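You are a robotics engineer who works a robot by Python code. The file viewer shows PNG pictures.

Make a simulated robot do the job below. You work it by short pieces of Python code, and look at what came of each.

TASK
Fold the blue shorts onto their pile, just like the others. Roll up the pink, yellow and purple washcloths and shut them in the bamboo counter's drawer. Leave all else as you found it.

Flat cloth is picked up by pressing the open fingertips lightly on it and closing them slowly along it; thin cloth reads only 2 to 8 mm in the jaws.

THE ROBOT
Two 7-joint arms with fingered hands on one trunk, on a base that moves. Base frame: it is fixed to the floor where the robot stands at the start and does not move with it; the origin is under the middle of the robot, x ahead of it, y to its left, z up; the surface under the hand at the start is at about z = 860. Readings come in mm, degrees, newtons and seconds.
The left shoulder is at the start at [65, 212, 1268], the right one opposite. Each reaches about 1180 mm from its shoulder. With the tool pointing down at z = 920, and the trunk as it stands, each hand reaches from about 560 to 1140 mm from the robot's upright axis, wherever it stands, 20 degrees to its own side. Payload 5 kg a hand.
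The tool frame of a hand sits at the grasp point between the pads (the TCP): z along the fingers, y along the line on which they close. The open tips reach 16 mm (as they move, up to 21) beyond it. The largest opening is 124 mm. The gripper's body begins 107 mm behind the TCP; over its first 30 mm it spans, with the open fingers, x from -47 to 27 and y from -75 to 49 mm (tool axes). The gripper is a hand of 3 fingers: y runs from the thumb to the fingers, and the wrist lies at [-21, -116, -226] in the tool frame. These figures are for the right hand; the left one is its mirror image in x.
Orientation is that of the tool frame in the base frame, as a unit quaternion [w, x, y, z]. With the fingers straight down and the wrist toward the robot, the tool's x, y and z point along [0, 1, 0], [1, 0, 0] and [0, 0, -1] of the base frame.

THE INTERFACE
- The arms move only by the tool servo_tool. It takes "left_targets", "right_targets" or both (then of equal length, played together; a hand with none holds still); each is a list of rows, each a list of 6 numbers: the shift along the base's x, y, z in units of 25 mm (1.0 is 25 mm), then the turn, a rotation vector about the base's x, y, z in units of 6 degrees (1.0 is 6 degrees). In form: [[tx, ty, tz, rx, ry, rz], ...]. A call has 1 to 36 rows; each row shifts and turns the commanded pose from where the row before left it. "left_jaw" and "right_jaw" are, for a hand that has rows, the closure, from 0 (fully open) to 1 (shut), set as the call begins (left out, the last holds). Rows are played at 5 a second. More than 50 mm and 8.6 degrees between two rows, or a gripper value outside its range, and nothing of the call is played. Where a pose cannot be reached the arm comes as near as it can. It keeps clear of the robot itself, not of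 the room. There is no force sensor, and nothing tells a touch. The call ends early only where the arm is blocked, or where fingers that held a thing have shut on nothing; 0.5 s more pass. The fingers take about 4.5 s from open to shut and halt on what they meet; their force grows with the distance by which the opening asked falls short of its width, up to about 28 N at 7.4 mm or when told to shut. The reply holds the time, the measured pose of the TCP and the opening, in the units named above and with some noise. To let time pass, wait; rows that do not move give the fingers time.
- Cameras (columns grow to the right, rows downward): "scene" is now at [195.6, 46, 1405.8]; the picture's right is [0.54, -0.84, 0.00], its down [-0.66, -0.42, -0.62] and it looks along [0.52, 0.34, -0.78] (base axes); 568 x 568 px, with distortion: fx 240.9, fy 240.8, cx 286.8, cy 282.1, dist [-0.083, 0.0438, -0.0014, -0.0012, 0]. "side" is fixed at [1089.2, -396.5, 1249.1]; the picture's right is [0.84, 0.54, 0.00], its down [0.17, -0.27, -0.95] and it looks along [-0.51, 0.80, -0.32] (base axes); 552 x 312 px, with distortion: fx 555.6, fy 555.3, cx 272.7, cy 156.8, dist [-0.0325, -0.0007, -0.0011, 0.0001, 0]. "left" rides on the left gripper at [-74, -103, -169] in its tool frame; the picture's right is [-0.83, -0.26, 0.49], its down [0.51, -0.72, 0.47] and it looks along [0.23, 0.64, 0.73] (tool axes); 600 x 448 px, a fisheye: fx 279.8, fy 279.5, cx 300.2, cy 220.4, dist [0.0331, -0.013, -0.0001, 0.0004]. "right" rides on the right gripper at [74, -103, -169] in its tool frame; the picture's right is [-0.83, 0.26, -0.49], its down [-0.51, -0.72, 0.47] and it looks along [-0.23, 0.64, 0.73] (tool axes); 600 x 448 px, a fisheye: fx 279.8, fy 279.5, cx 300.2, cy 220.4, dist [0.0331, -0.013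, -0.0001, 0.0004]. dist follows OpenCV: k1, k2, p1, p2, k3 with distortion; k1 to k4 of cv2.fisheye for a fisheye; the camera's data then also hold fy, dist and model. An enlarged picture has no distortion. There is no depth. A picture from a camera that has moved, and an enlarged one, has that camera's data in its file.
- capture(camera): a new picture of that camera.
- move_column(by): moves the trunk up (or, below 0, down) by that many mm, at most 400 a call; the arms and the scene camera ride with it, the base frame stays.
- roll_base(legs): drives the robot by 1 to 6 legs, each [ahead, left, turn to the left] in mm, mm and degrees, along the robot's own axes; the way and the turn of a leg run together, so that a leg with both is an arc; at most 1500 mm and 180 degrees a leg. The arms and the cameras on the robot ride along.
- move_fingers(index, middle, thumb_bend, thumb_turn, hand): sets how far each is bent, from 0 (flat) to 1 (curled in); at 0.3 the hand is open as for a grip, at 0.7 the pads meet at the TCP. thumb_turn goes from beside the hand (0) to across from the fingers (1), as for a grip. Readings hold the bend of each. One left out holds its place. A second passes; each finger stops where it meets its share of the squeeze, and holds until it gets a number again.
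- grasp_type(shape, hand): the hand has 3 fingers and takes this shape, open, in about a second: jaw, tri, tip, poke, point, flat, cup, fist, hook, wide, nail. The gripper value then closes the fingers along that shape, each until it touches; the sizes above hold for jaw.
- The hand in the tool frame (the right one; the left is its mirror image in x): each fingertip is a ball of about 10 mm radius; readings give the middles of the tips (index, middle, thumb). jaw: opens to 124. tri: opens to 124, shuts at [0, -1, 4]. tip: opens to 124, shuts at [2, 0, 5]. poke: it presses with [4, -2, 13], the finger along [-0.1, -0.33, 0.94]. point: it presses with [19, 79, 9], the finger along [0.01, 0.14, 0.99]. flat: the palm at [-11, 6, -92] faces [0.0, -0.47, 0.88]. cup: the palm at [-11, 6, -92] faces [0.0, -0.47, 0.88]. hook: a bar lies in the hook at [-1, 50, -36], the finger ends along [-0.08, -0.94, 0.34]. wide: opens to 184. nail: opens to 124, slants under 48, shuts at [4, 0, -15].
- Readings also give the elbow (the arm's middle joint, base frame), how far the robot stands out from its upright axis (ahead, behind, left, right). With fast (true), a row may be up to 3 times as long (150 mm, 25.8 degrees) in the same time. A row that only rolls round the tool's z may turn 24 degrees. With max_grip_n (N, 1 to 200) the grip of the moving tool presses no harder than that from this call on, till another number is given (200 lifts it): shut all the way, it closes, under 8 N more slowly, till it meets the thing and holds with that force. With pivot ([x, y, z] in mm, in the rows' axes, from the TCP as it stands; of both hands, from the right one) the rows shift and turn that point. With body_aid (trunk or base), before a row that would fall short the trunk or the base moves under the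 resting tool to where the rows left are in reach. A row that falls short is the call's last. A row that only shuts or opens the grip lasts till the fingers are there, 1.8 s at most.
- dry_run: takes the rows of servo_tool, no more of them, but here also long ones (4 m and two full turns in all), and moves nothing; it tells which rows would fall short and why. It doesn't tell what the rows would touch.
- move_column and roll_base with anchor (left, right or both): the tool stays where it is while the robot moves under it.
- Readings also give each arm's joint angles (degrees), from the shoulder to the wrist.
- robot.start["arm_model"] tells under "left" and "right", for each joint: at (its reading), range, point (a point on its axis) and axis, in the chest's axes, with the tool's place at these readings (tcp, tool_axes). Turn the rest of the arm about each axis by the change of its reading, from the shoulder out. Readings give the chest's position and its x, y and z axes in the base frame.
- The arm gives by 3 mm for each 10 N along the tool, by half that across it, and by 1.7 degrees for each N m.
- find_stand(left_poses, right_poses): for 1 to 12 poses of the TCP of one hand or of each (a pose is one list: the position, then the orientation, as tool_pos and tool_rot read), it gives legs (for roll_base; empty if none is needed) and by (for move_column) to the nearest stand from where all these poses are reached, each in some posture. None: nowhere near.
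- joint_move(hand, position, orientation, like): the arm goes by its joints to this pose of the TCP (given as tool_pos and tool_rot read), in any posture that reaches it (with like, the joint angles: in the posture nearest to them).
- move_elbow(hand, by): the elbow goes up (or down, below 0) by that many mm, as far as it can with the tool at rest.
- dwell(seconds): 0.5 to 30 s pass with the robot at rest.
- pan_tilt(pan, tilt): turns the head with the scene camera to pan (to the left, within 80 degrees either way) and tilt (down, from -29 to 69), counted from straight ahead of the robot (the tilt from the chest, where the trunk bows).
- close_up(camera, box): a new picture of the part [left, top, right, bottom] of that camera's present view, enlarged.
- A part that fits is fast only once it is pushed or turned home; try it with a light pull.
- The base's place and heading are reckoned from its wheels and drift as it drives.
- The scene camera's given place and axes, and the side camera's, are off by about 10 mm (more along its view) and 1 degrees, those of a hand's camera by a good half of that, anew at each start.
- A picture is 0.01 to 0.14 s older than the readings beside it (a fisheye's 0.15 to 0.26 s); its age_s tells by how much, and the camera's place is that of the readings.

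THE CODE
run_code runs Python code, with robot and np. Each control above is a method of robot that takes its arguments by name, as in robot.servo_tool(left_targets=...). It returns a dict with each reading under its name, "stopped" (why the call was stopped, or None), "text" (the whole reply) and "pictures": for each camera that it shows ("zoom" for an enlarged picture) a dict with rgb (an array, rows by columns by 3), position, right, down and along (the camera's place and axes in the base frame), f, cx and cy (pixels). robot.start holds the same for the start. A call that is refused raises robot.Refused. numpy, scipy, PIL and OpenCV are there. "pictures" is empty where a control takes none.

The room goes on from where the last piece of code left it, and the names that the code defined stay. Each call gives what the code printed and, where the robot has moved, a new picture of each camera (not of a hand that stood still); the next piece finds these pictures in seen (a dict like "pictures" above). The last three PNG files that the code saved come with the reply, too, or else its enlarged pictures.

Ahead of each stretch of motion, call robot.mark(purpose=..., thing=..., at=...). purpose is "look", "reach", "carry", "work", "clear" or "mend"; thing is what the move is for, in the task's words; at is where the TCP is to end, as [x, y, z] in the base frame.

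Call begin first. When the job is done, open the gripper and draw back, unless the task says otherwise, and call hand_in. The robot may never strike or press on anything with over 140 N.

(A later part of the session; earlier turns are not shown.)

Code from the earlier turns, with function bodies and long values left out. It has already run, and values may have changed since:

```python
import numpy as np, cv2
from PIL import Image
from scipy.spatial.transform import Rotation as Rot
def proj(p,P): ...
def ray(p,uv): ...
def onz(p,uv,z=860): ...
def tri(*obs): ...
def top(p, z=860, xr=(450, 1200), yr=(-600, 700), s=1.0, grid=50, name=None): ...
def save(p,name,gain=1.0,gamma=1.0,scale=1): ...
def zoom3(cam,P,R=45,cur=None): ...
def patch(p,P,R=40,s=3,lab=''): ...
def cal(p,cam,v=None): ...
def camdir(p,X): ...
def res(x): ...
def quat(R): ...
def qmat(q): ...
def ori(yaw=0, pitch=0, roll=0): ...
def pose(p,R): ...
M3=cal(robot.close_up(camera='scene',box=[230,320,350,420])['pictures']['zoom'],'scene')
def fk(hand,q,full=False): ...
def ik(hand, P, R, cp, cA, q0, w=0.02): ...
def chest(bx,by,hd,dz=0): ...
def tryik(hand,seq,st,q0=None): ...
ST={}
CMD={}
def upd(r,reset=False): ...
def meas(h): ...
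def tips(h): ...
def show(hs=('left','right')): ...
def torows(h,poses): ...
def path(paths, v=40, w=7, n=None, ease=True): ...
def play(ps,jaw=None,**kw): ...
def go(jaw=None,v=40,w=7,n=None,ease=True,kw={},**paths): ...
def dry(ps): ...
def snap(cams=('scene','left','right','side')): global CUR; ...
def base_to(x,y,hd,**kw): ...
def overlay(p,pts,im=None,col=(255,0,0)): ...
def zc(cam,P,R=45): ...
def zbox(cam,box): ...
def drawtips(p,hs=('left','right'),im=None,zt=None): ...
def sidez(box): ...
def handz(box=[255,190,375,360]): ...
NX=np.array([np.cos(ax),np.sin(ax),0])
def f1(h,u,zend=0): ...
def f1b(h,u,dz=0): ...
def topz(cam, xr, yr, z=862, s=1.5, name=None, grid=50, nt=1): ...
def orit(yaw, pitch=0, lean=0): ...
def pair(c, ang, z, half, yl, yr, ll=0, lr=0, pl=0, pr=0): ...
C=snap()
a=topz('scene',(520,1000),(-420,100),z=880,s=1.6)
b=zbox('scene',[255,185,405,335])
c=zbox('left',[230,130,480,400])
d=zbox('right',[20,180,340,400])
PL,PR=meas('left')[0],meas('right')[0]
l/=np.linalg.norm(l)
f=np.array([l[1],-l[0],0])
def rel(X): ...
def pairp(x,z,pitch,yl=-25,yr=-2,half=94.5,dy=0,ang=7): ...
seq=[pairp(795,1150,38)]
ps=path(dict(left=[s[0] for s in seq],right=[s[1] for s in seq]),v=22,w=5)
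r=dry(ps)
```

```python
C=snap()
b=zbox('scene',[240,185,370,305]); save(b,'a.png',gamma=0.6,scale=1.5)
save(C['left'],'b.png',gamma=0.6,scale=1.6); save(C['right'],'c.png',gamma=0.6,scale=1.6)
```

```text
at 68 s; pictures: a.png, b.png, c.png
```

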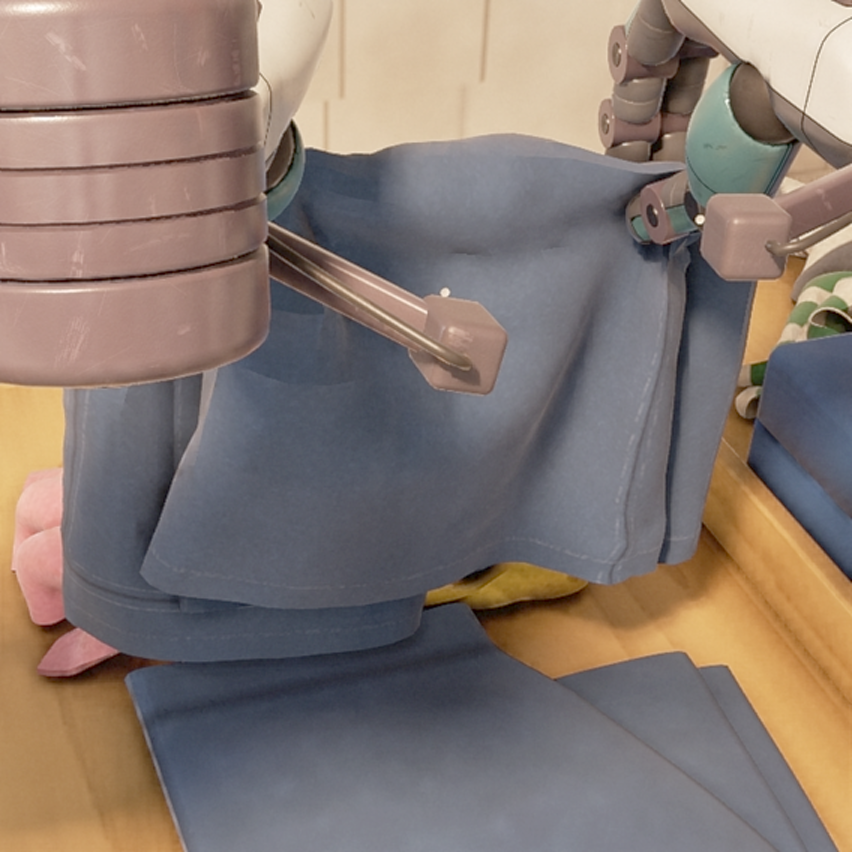

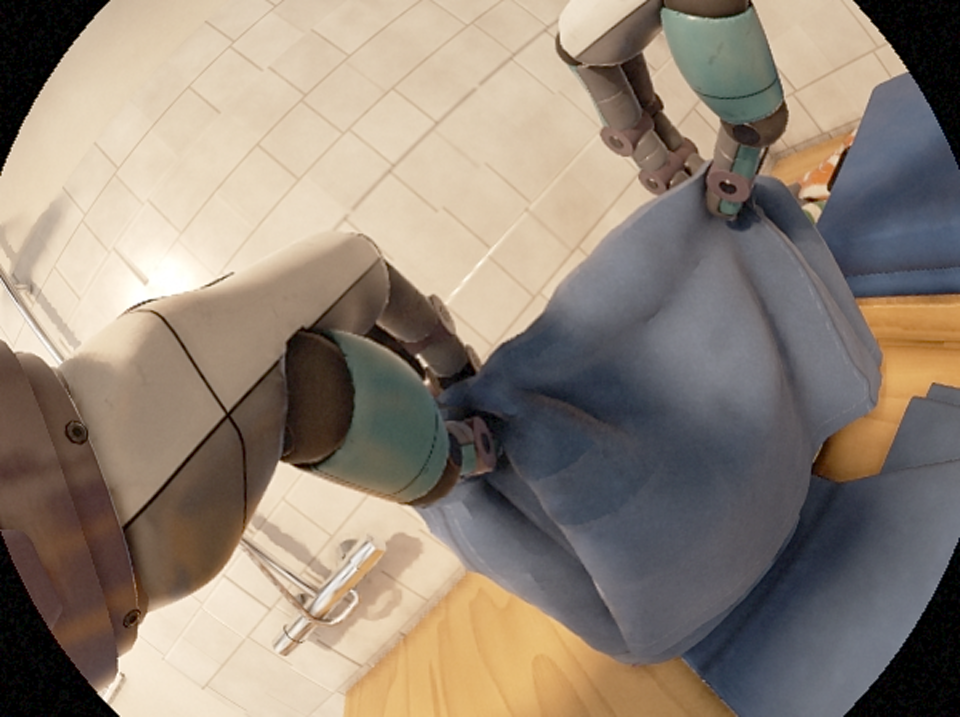

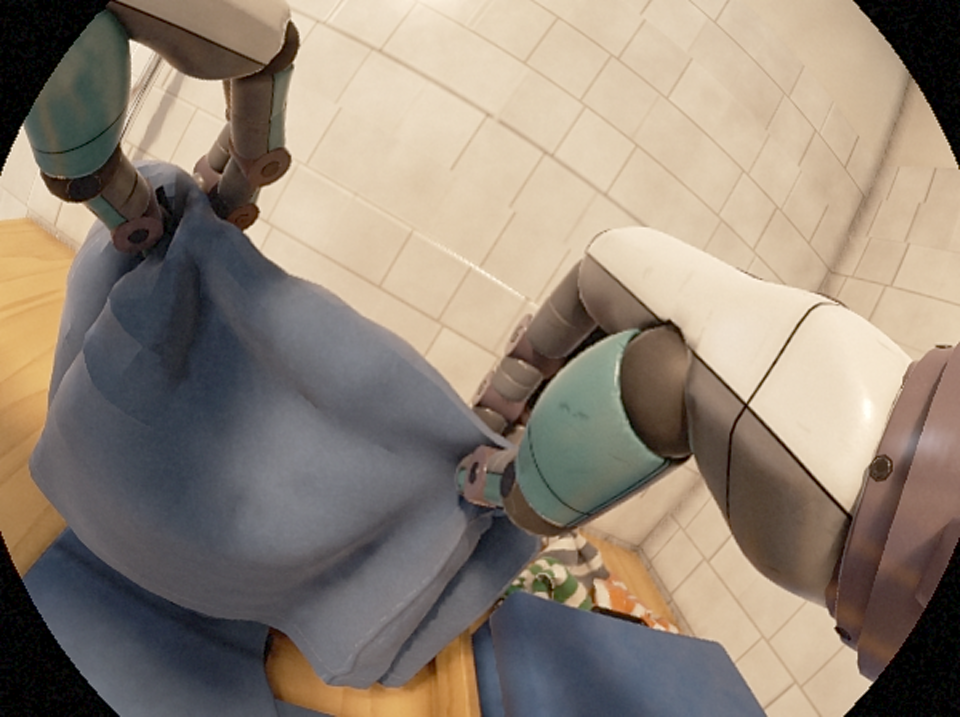

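```python
PL,PR=meas('left')[0],meas('right')[0]; l=(PL-PR); l[2]=0; l/=np.linalg.norm(l); f=np.array([l[1],-l[0],0])
A=np.array
print(rel(tri((b,A((145,578))/1.5),(C['right'],A((31,468))/1.6),(C['left'],A((632,655))/1.6))))
print(rel(tri((b,A((612,583))/1.5),(C['right'],A((330,684))/1.6),(C['left'],A((868,412))/1.6))))
print(rel(tri((b,A((695,556))/1.5),(C['right'],A((402,684))/1.6))))
print(rel(tri((b,A((500,562))/1.5),(C['right'],A((272,626))/1.6),(C['left'],A((815,460))/1.6))))
print(rel(tri((b,A((66,615))/1.5),(C['side'],(295,308)))))
seq=[pairp(800,1110,38),pairp(775,1078,38),pairp(730,1040,38),pairp(680,990,36),pairp(635,942,32),pairp(610,917,28)]
ps=path(dict(left=[s[0] for s in seq],right=[s[1] for s in seq]),v=18,w=5); r=dry(ps)
```

```text
(array([765.8, -23.2, 990.9]), [1.1, 4.6, 4.7], 'fwd,left,up', array([ -13.,  132., -160.]))
(array([ 796.9, -251.7,  931.6]), [3.6, 1.4, 3.8], 'fwd,left,up', array([ -10.,  -99., -219.]))
(array([ 830.7, -310.8,  917. ]), [1.9, 1.9], 'fwd,left,up', array([  17., -162., -234.]))
(array([ 811.8, -198.2,  939.9]), [3.2, 1.4, 4.5], 'fwd,left,up', array([  11.,  -48., -211.]))
(array([839. ,  20. , 921.6]), [5.7, 5.7], 'fwd,left,up', array([  64.,  166., -229.]))
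every row is in reach
left fingertips at the last pose, as now bent (base frame): [[620.0, -100.0, 924.0], [624.0, -77.0, 928.0], [600.0, -87.0, 918.0]]
right fingertips at the last pose, as now bent (base frame): [[628.0, -264.0, 918.0], [631.0, -283.0, 915.0], [610.0, -272.0, 908.0]]
at 68 s; pictures: scene, side
```

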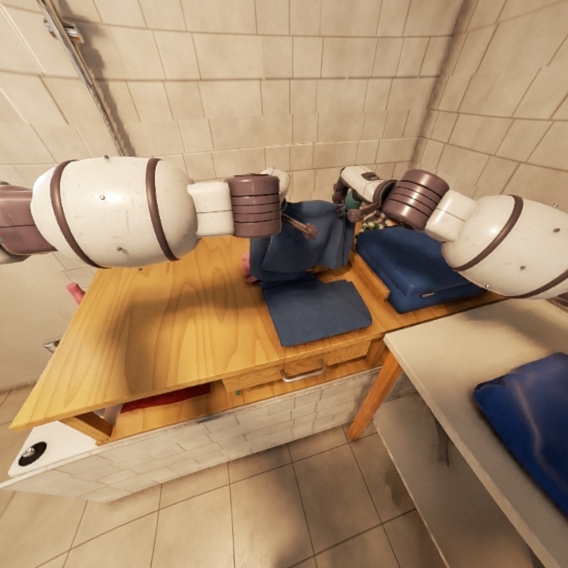

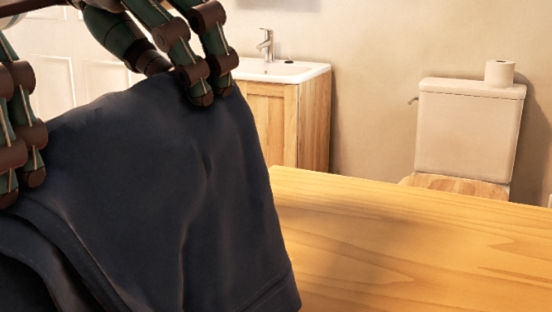

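```python
seq=[pairp(822,1128,40),pairp(792,1100,40),pairp(742,1057,40),pairp(690,1006,38),pairp(640,950,34),pairp(612,921,30)]
ps=path(dict(left=[s[0] for s in seq],right=[s[1] for s in seq]),v=17,w=5)
robot.mark(purpose='carry',thing='blue shorts onto their pile',at=[float(v) for v in ps['right'][-1][0]])
play(ps); show()
C=snap()
a=topz('scene',(520,1000),(-420,100),z=890,s=1.6); 
Image.fromarray(a).save('a.png'); save(C['left'],'b.png',gamma=0.6,scale=1.6); save(C['right'],'c.png',gamma=0.6,scale=1.6)
```

```text
t 72.9 stopped None base [5.2, 1.5, 1.8] chest [51.8, -1.3, 1275.3]
left [599.5 -82.9 922.1] err [-0.98  0.04  1.1 ] rot err [ 0.27  0.04 -0.3 ] open 14.8 bend [0.59, 0.61, 0.71, 1.0] 
   tips [[-8.0, 27.2, 4.4], [15.1, 24.0, 3.7], [-2.8, 3.4, 1.2]] world [[622.2, -99.1, 928.8], [625.1, -76.4, 933.0], [602.2, -86.6, 922.0]] 
   q [99.3, 24.3, -105.0, 129.2, 1.1, -93.5, 85.6] elbow [490.2, 389.1, 1138.1]
right [ 623.6 -269.   922.1] err [0.08 1.53 1.1 ] rot err [ 0.17 -0.35  0.16] open 2.7 bend [0.71, 0.7, 0.67, 1.0] 
   tips [[6.3, 7.1, 3.2], [-13.8, 7.3, 6.4], [-0.9, -13.3, 3.0]] world [[630.7, -262.0, 923.1], [634.4, -281.8, 920.0], [613.8, -270.7, 912.8]] 
   q [43.9, 75.8, -47.7, 136.5, -7.6, -52.5, 84.2] elbow [160.0, -667.0, 1139.1]
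at 73 s; pictures: scene, right, left, side, a.png, b.png, c.png
```

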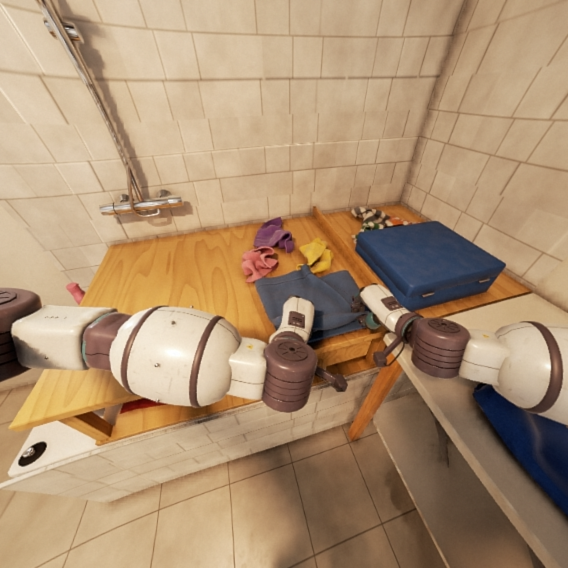

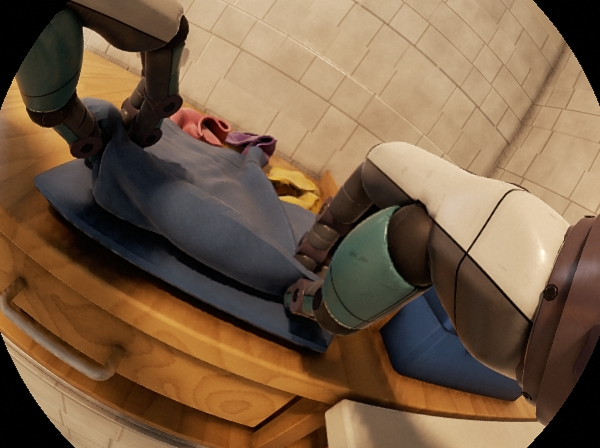

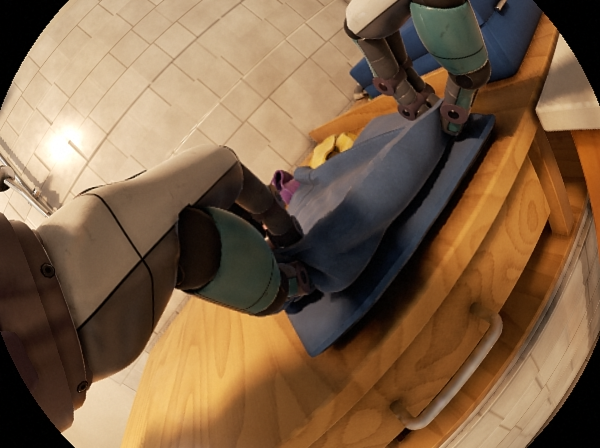

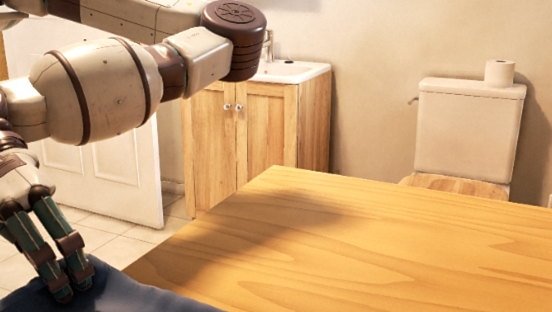

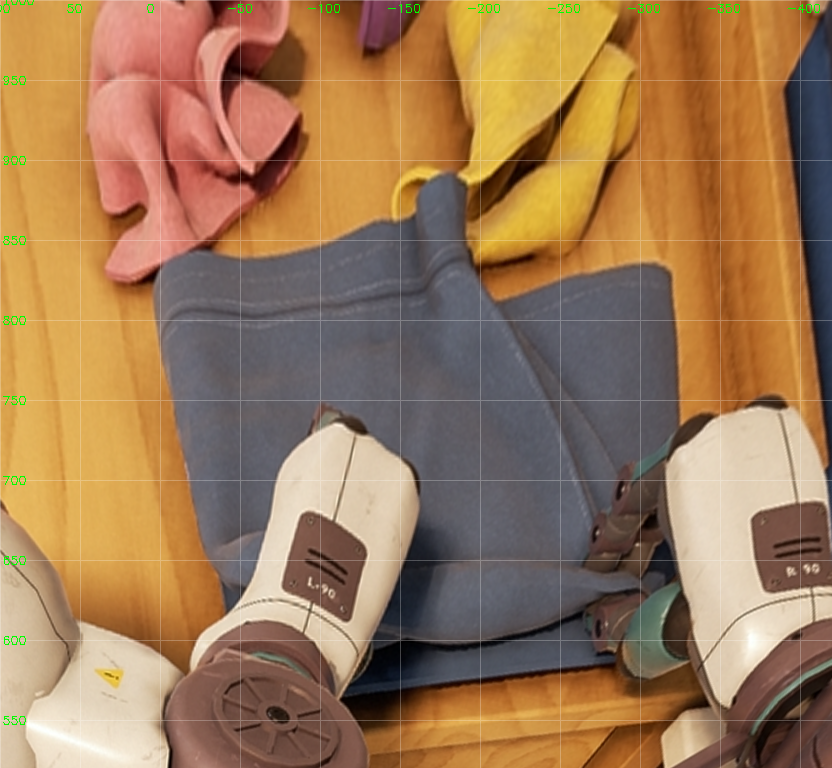

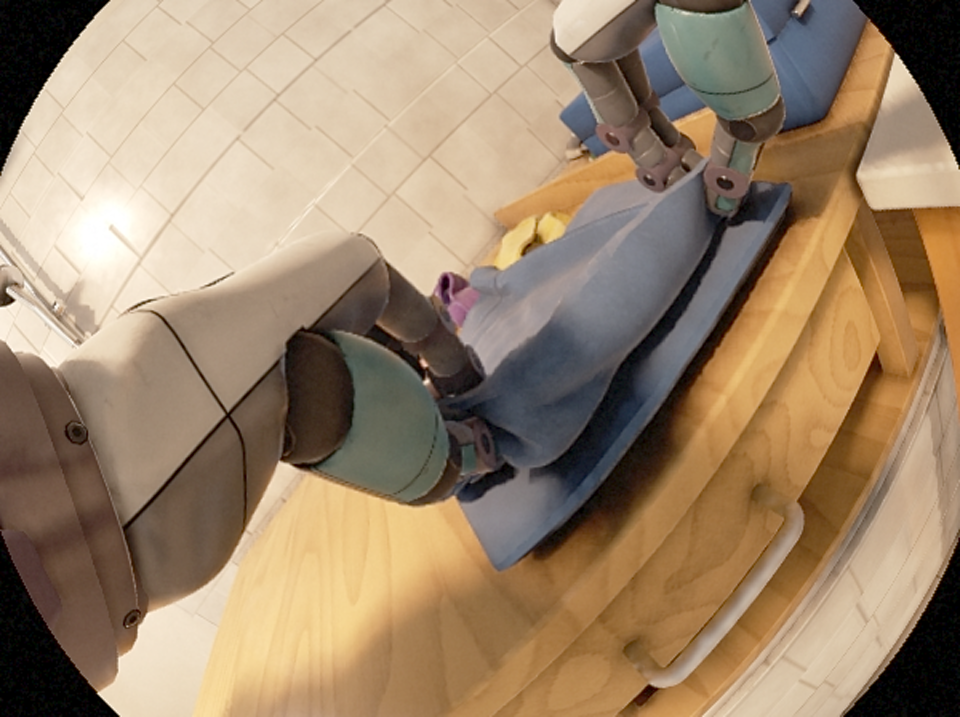

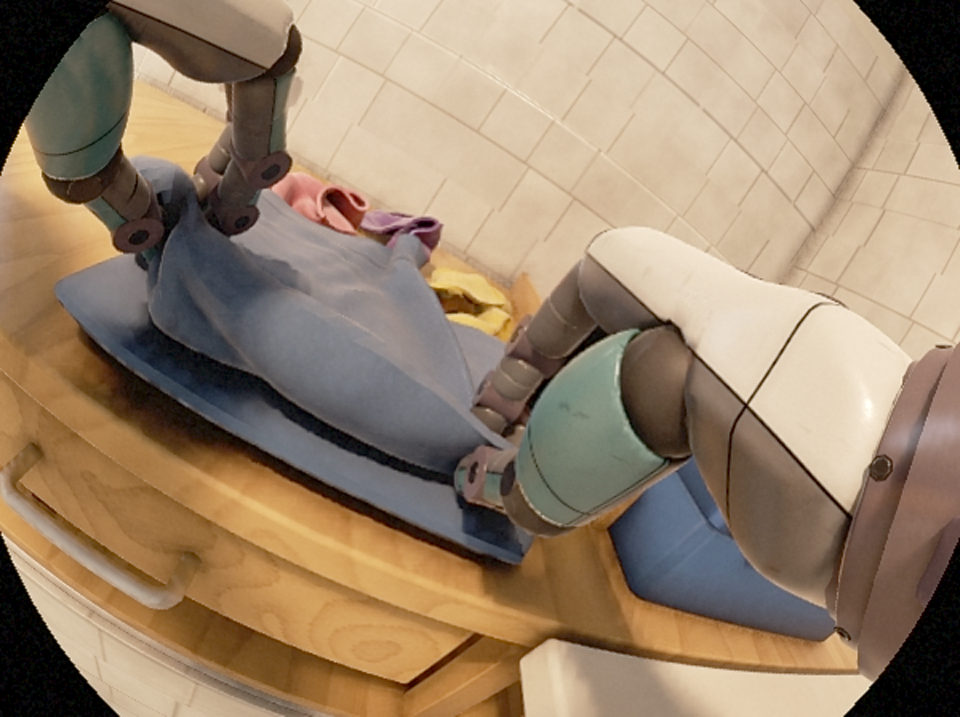

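```python
L,R_=pairp(597,912,30,half=97,dy=3)
robot.mark(purpose='carry',thing='blue shorts onto their pile',at=[float(v) for v in R_[0]])
go(left=[L],right=[R_],v=7)
robot.mark(purpose='clear',thing='blue shorts',at=[600,-275,1020])
ps={h:[CMD[h]]*3+[(CMD[h][0]+[0,0,z],CMD[h][1]) for z in(1,2,3,5)] for h in('left','right')}
for h in ps:
    P,R=ps[h][-1]
    for k in(6,15,28,45,63,78,88): ps[h].append((P+np.array([-0.3*k+0.003*k*k,0,k]),R))
play(ps,jaw=dict(left=0.58,right=0.64)); show()
C=snap()
a=topz('scene',(520,1000),(-420,100),z=890,s=1.6); 
Image.fromarray(a).save('a.png'); save(C['left'],'b.png',gamma=0.6,scale=1.6); save(C['right'],'c.png',gamma=0.6,scale=1.6)
```

```text
t 79.4 stopped None base [5.2, 1.5, 1.8] chest [51.5, -1.4, 1275.9]
left [ 581.3  -80.  1005.7] err [-0.71 -0.57  0.7 ] rot err [0.16 0.03 0.1 ] open 52.8 bend [0.53, 0.53, 0.53, 1.0] 
   tips [[-8.0, 35.9, 4.7], [14.9, 35.7, 4.1], [-0.3, -36.9, 3.9]] world [[611.5, -98.9, 1016.1], [616.8, -77.2, 1021.5], [552.5, -68.1, 985.6]] 
   q [103.9, 24.3, -98.5, 135.5, 9.4, -99.4, 82.9] elbow [500.3, 389.2, 1178.1]
right [ 604.3 -271.8 1005.3] err [-1.35  0.19  0.3 ] rot err [ 0.1  -0.1   0.06] open 44.8 bend [0.56, 0.55, 0.55, 1.0] 
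   tips [[8.5, 31.9, 4.9], [-15.4, 31.8, 5.3], [0.5, -33.9, 4.2]] world [[633.5, -260.8, 1017.2], [635.8, -284.5, 1016.4], [577.1, -273.4, 984.7]] 
   q [50.0, 82.4, -45.1, 143.6, 3.9, -55.5, 82.1] elbow [151.1, -681.1, 1198.0]
at 79 s; pictures: scene, right, left, side, a.png, b.png, c.png
```

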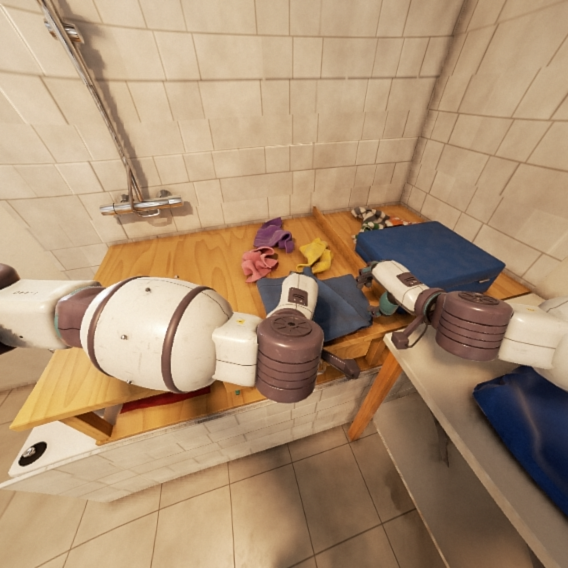

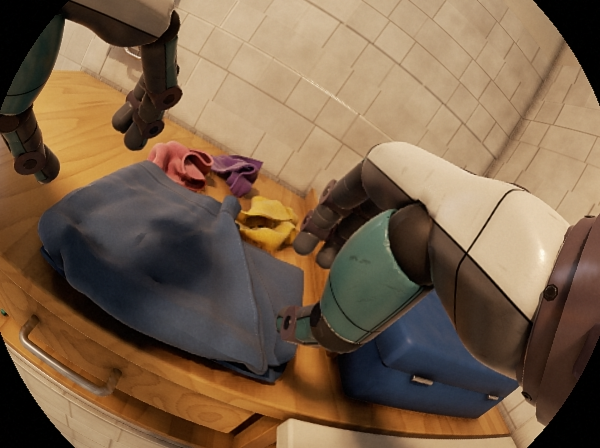

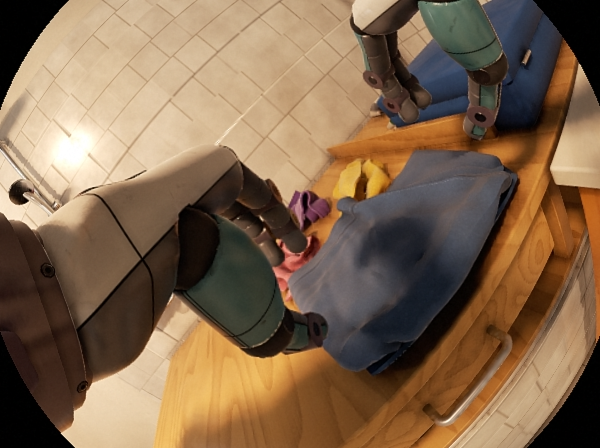

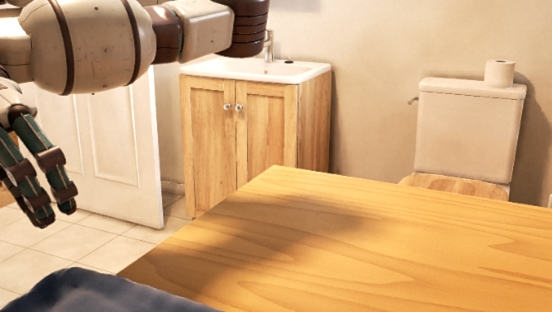

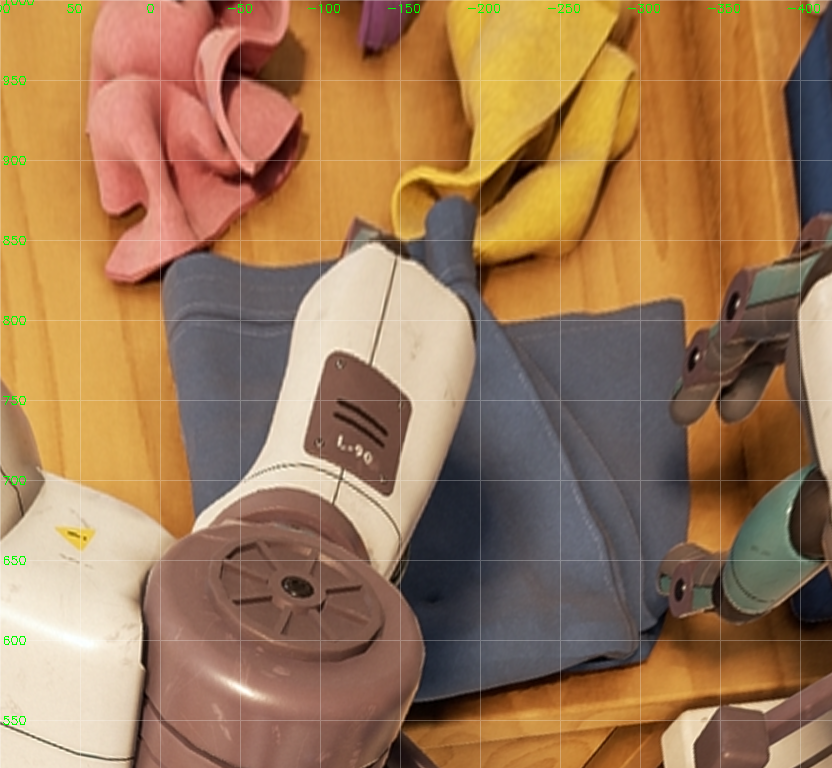

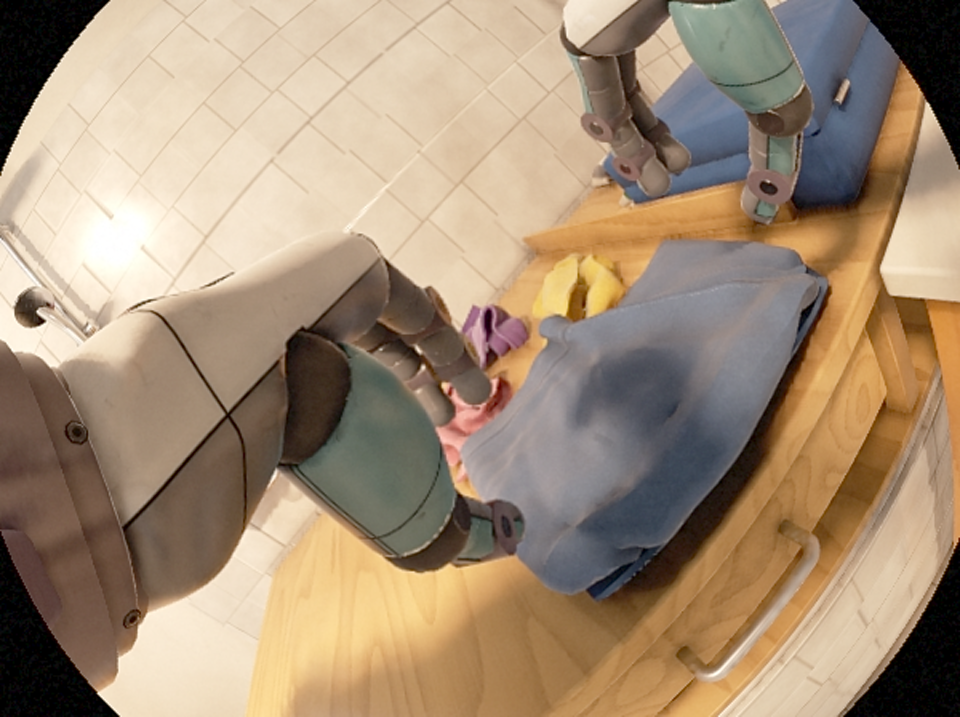

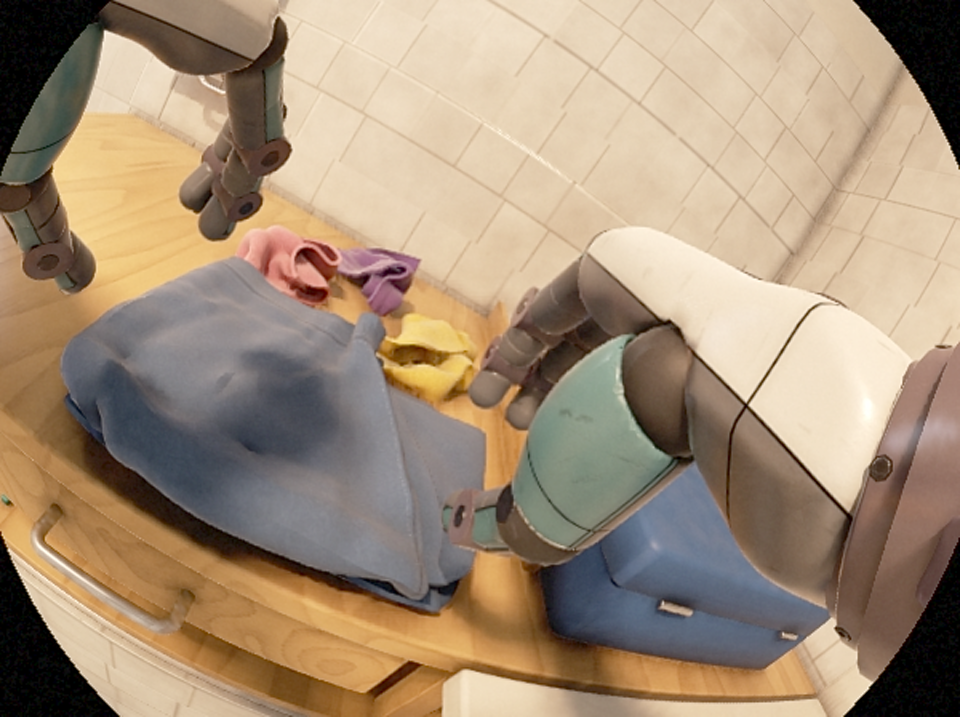

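```python
robot.mark(purpose='reach',thing='drawer handle and washcloths',at=[690,-20,1005])
r=base_to(60,185,7.3); show()
```

```text
t 81.8 stopped None base [58.6, 182.3, 7.5] chest [105.5, 186.5, 1276.0]
left [ 639.8  160.2 1006.2] err [0. 0. 0.] rot err [0. 0. 0.] open 52.8 bend [0.53, 0.53, 0.53, 1.0] 
   tips [[-8.0, 35.9, 4.7], [14.9, 35.7, 4.1], [-0.3, -36.9, 3.9]] world [[671.6, 144.3, 1016.7], [674.8, 166.3, 1022.0], [610.0, 169.3, 986.0]] 
   q [103.9, 24.3, -98.5, 135.5, 9.4, -99.5, 82.9] elbow [514.0, 620.0, 1178.0]
right [ 682.1  -28.  1005.3] err [0. 0. 0.] rot err [0. 0. 0.] open 44.8 bend [0.56, 0.55, 0.55, 1.0] 
   tips [[8.5, 31.9, 4.9], [-15.4, 31.8, 5.3], [0.5, -33.9, 4.2]] world [[710.0, -14.2, 1017.3], [714.7, -37.6, 1016.4], [655.2, -32.3, 984.6]] 
   q [50.0, 82.4, -45.1, 143.6, 3.9, -55.6, 82.1] elbow [271.1, -479.0, 1198.0]
at 82 s; pictures: scene, right, left, side
```

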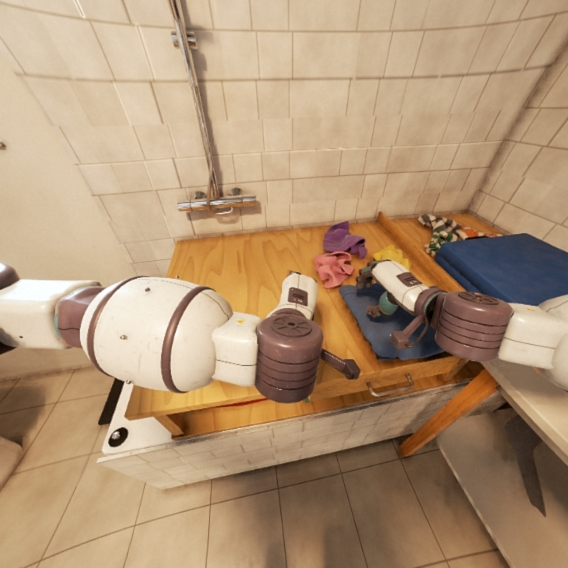

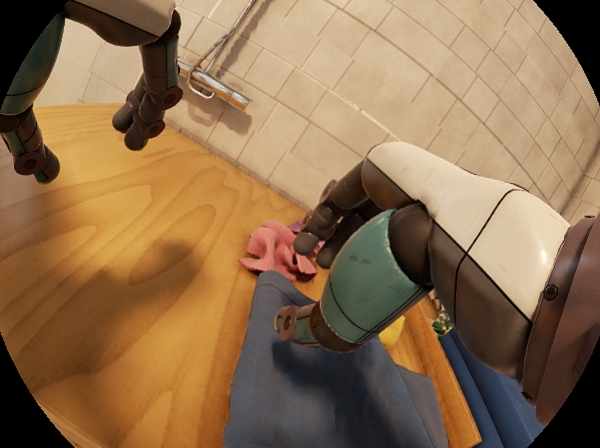

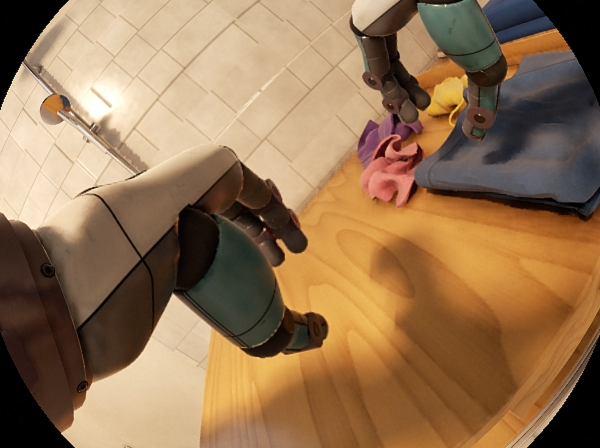

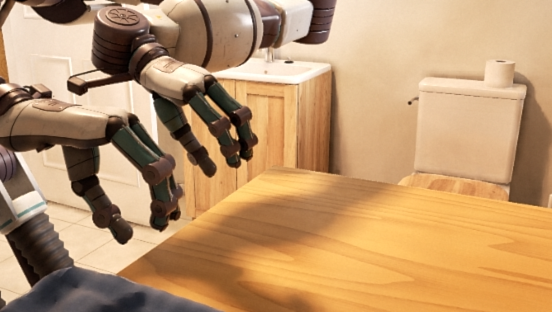

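```python
C=snap()
a=zbox('left',[410,110,600,260]); save(a,'a.png',gamma=0.6,scale=1.6)
HZ=zbox('scene',[315,345,465,420]); save(HZ,'b.png',scale=1.6)
topz('scene',(480,700),(-350,150),z=778,s=2,name='c.png');
```

```text
at 82 s; pictures: a.png, b.png, c.png
```

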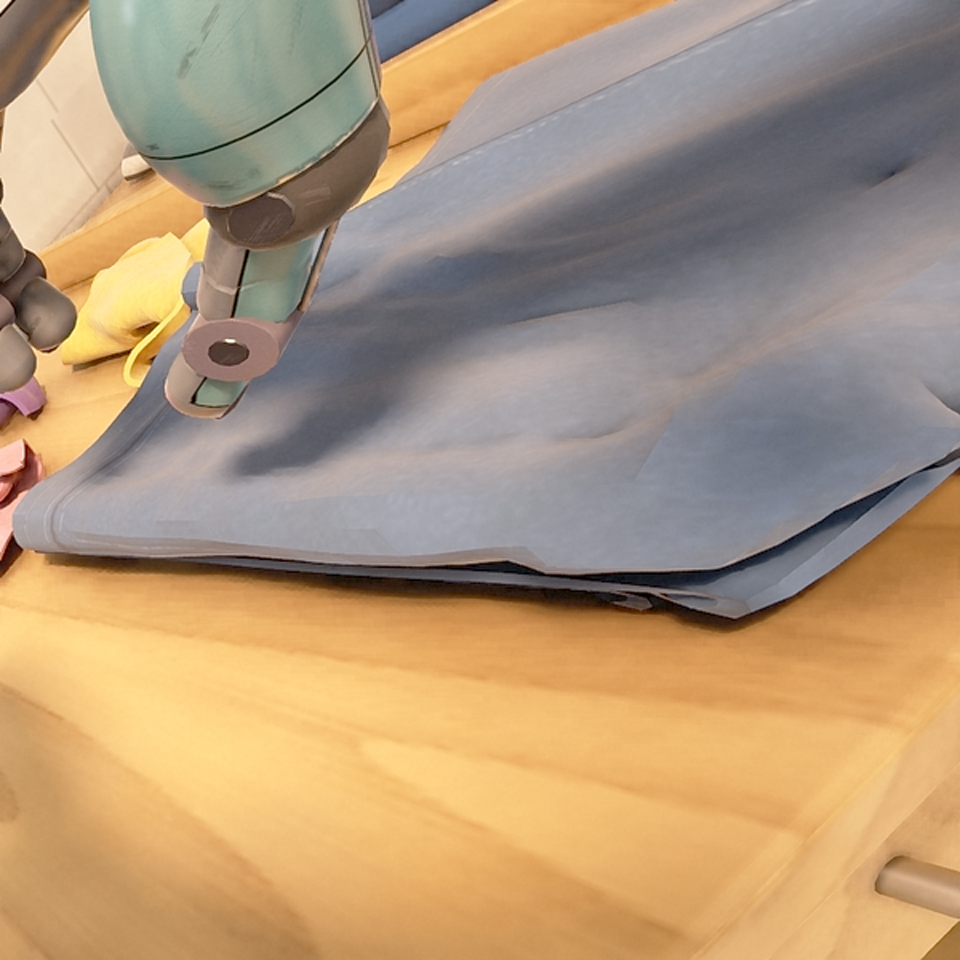

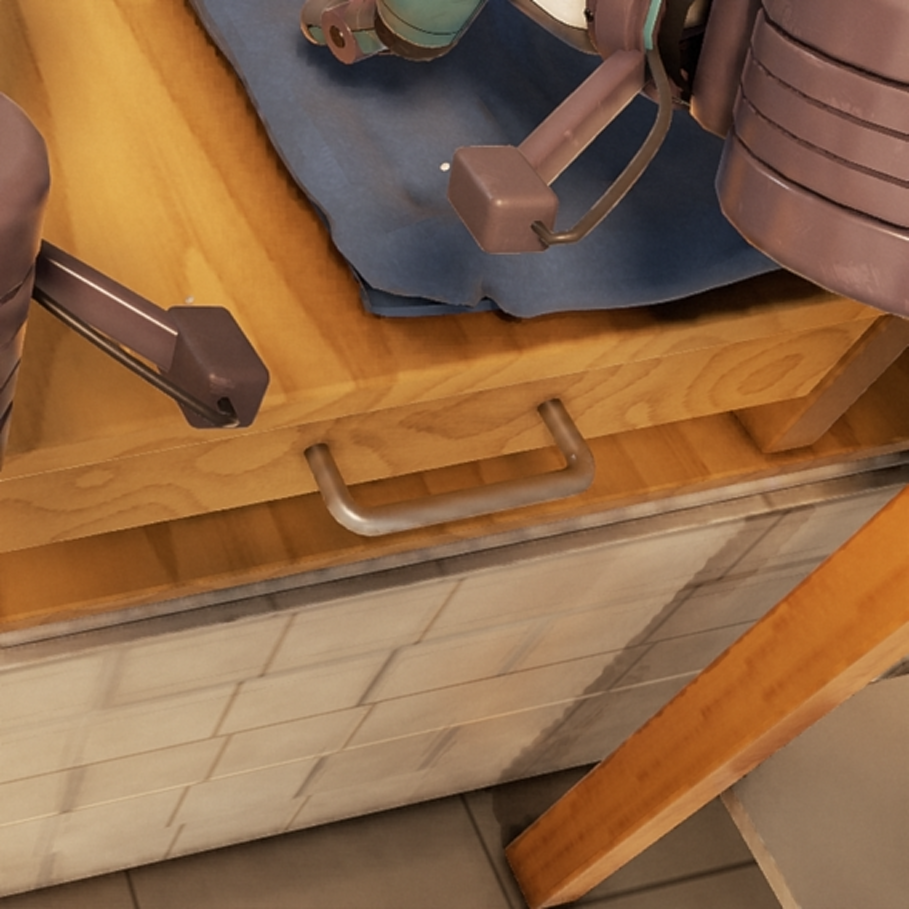

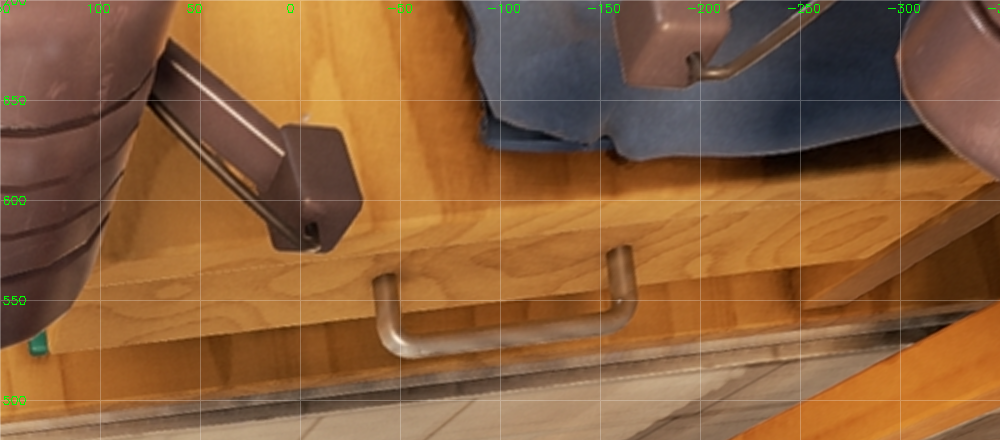

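```python
print(tri((M3,(113,268)),(HZ,A((365,520))/1.6)),tri((M3,(277,192)),(HZ,A((578,478))/1.6)))
HB=np.array([533,-104,777.]); RH=ori(7.3,53); zH=RH[:,2]
ps=path(dict(right=[([590,-70,965],ori(7.3,38)),([500,-100,870],ori(7.3,48)),(HB-45*zH,RH)],left=[([690,200,1015],ori(-25,20)),([750,220,1020],ori(-30,10)),([780,225,1020],ori(-35,5))]),v=28)
r=dry(ps)
for o in tryik('right',[(HB,RH),(HB-110*NX,RH),(HB-220*NX,RH)],(58.6,182.3,7.5),ST['right_joint angles']): print(o)
```

```text
(array([520.6, -47.4, 795.8]), [0.1, 0.1]) (array([ 539.6, -157.1,  779.1]), [0.5, 0.5])
right hand would fall short: row 1, 2, 3, 4, 5, 6, 7, 8 (row 1: joint 4 at its end (1 is at the shoulder); short by 5.0 mm and 0.0 degrees; another posture of the arm reaches the last pose; with body_aid the robot looks for a place from which the rows are in reach)
left fingertips at the last pose, as now bent (base frame): [[805.0, 198.0, 1018.0], [818.0, 218.0, 1018.0], [750.0, 247.0, 1013.0]]
right fingertips at the last pose, as now bent (base frame): [[519.0, -96.0, 827.0], [522.0, -119.0, 827.0], [480.0, -110.0, 774.0]]
(0, 0, [23, 77, -71, 125, -80, -76, 130], [214, -472, 1123])
(0, 0, [14, 78, -77, 127, -90, -87, 131], [193, -479, 1138])
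(0, 0, [6, 78, -83, 126, -100, -97, 131], [169, -480, 1136])
at 82 s; pictures: scene, side
```

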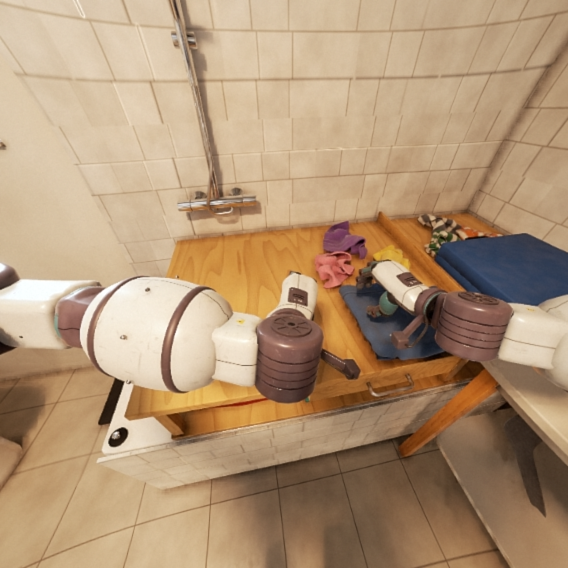

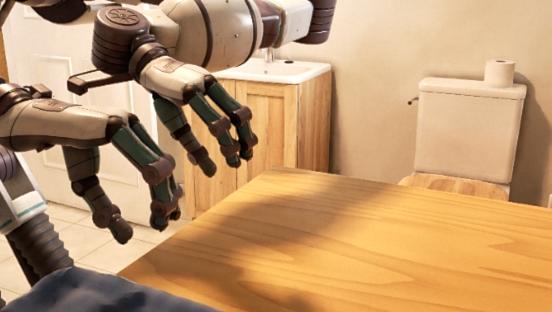

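```python
HB=np.array([531,-103,783.])
ps=path(dict(right=[([635,-115,992],ori(7.3,48)),([530,-140,945],ori(7.3,58)),([488,-118,855],ori(7.3,55)),(HB-48*zH,RH)],left=[([690,200,1015],ori(-25,20)),([735,215,1020],ori(-30,12)),([770,223,1020],ori(-34,7)),([780,225,1020],ori(-35,5))]),v=28)
r=dry(ps)
if 'every row' in r['text']:
    robot.mark(purpose='reach',thing='drawer handle',at=[float(v) for v in ps['right'][-1][0]])
    play(ps,jaw=dict(right=0.7)); show()
```

```text
right hand would fall short: row 2, 3, 4, 5, 6, 7, 8, 9, 10 (row 2: joint 4 at its end (1 is at the shoulder); short by 20.0 mm and 3.0 degrees; another posture of the arm reaches the last pose; with body_aid the robot looks for a place from which the rows are in reach)
left fingertips at the last pose, as now bent (base frame): [[805.0, 198.0, 1018.0], [818.0, 218.0, 1018.0], [750.0, 247.0, 1013.0]]
right fingertips at the last pose, as now bent (base frame): [[515.0, -95.0, 835.0], [518.0, -119.0, 835.0], [476.0, -109.0, 783.0]]
at 82 s; pictures: scene, side
```

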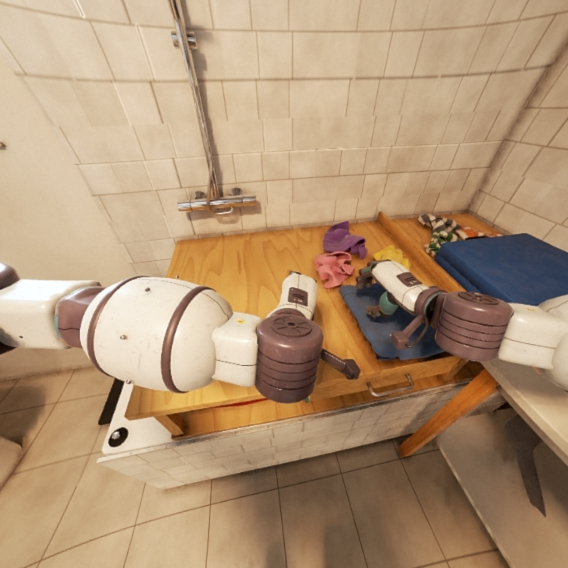

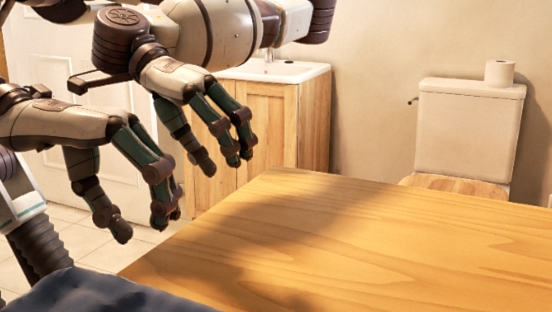

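```python
def wristp(h,P,R): return np.array(P)+R@np.array([21 if h=='left' else -21,-116,-226.])
def shoulder(h): return np.array(ST['chest position'])+np.array(ST['chest axes']).T@np.array([20,211.7 if h=='left' else -211.7,0])
def wd(ps): return {h:[int(np.linalg.norm(wristp(h,*p)-shoulder(h))) for p in v] for h,v in ps.items()}
ps=path(dict(right=[([645,-115,985],ori(24,46)),([535,-150,935],ori(24,60)),([488,-122,850],ori(12,56)),(HB-48*zH,RH)],left=[([690,200,1015],ori(-25,20)),([735,215,1020],ori(-30,12)),([770,223,1020],ori(-34,7)),([780,225,1020],ori(-35,5))]),v=28)
print(wd(ps)); print([np.round(p+r@[0,-33,4]-[0,0,10]).tolist() for p,r in ps['right']])
r=dry(ps)
if 'every row' in r['text']:
    robot.mark(purpose='reach',thing='drawer handle',at=[float(v) for v in ps['right'][-1][0]])
    play(ps,jaw=dict(right=0.7)); show()
```

```text
{'right': [359, 369, 385, 403, 411, 414, 417, 425, 437, 430, 428, 430, 436, 442, 445], 'left': [415, 418, 429, 445, 461, 476, 490, 504, 519, 534, 549, 563, 576, 587, 590]}
[[655.0, -43.0, 973.0], [650.0, -72.0, 967.0], [641.0, -99.0, 960.0], [631.0, -118.0, 951.0], [616.0, -130.0, 943.0], [593.0, -141.0, 933.0], [567.0, -149.0, 922.0], [542.0, -154.0, 909.0], [523.0, -155.0, 894.0], [505.0, -151.0, 876.0], [488.0, -143.0, 853.0], [477.0, -132.0, 828.0], [473.0, -123.0, 804.0], [475.0, -113.0, 781.0], [476.0, -110.0, 773.0]]
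every row is in reach
left fingertips at the last pose, as now bent (base frame): [[805.0, 198.0, 1018.0], [818.0, 218.0, 1018.0], [750.0, 247.0, 1013.0]]
right fingertips at the last pose, as now bent (base frame): [[515.0, -95.0, 835.0], [518.0, -119.0, 835.0], [476.0, -109.0, 782.0]]
t 85.2 stopped None base [58.7, 182.7, 7.5] chest [105.7, 188.6, 1275.5]
left [ 780.1  227.2 1020.2] err [0.1 2.2 0.2] rot err [-0.29 -0.01 -0.03] open 52.8 bend [0.53, 0.53, 0.53, 1.0] 
   tips [[-8.0, 35.9, 4.7], [14.9, 35.7, 4.1], [-0.3, -36.9, 3.9]] world [[805.1, 199.9, 1018.8], [818.1, 218.8, 1019.3], [750.1, 247.8, 1013.0]] 
   q [117.2, 36.6, -97.2, 109.4, 63.5, -49.1, 41.6] elbow [466.0, 706.9, 1281.0]
right [ 493.4 -106.5  812.2] err [0.42 1.37 0.31] rot err [-0.25  0.04 -0.08] open 37.2 bend [0.58, 0.58, 0.58, 1.0] 
   tips [[9.1, 28.0, 5.5], [-15.1, 28.3, 4.6], [0.0, -29.2, 3.0]] world [[513.3, -94.7, 831.2], [515.9, -118.8, 832.1], [478.3, -108.5, 787.1]] 
   q [32.4, 81.2, -86.6, 131.4, -81.6, -82.5, 128.9] elbow [227.2, -480.0, 1160.0]
at 85 s; pictures: scene, right, left, side
```

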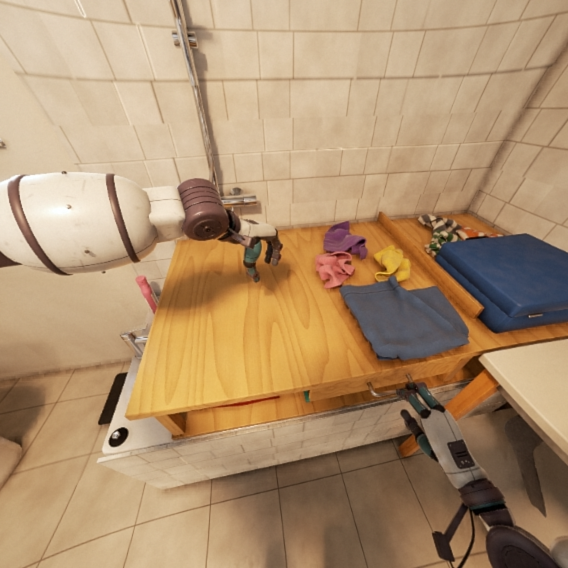

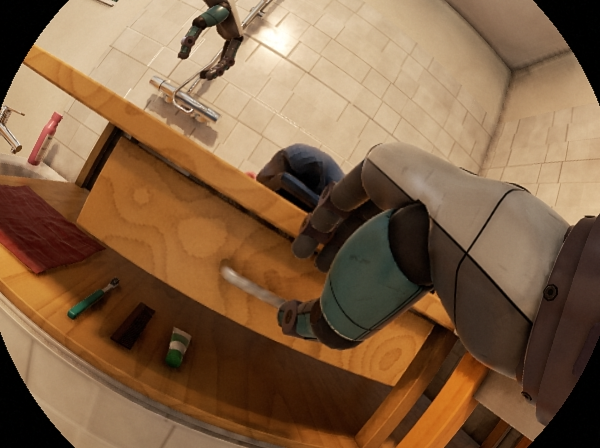

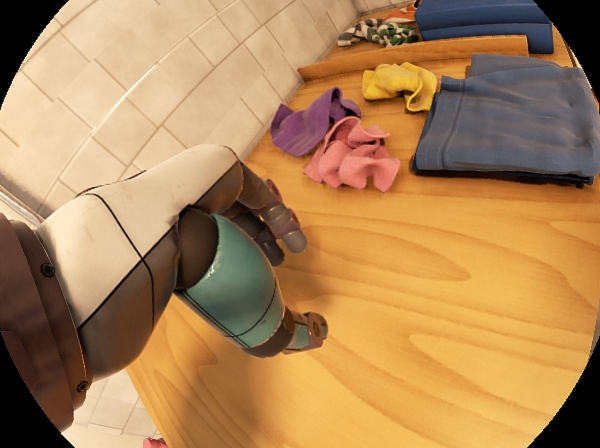

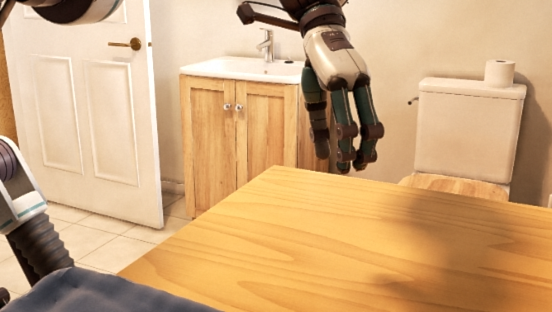

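```python
C=snap()
zr=robot.close_up(camera='right',box=[255,190,375,360])['pictures']['zoom']; zl=robot.close_up(camera='left',box=[235,190,355,360])['pictures']['zoom']
def drawtips2(p,h):
    im=(255*(p['rgb']/255.)**0.6).astype(np.uint8)
    for t in tips(h):
        u=proj(p,t); rr=np.linalg.norm(proj(p,t+10*p['right'])-u); cv2.circle(im,(int(round(u[0])),int(round(u[1]))),int(round(rr)),(0,255,0),1); print(h,u,rr)
    return im
Image.fromarray(np.hstack([drawtips2(zl,'left'),drawtips2(zr,'right')])).save('a.png')
H1=robot.close_up(camera='right',box=[200,240,310,330])['pictures']['zoom']; H2=zbox('scene',[355,365,430,415])
save(np.hstack([H1['rgb'][:568],H2['rgb']]),'b.png',gamma=0.6)
topz('scene',(520,1000),(-420,100),z=895,s=1.6,name='c.png');
```

```text
left [298.75 165.05] 39.01452828856331
left [225.67 207.78] 38.23084604070952
left [353.85 452.69] 48.4986670759322
right [258.77 179.95] 39.86480396824007
right [338.83 223.39] 38.972940907546764
right [232.1  407.79] 47.49463303674737
at 85 s; pictures: a.png, b.png, c.png
```

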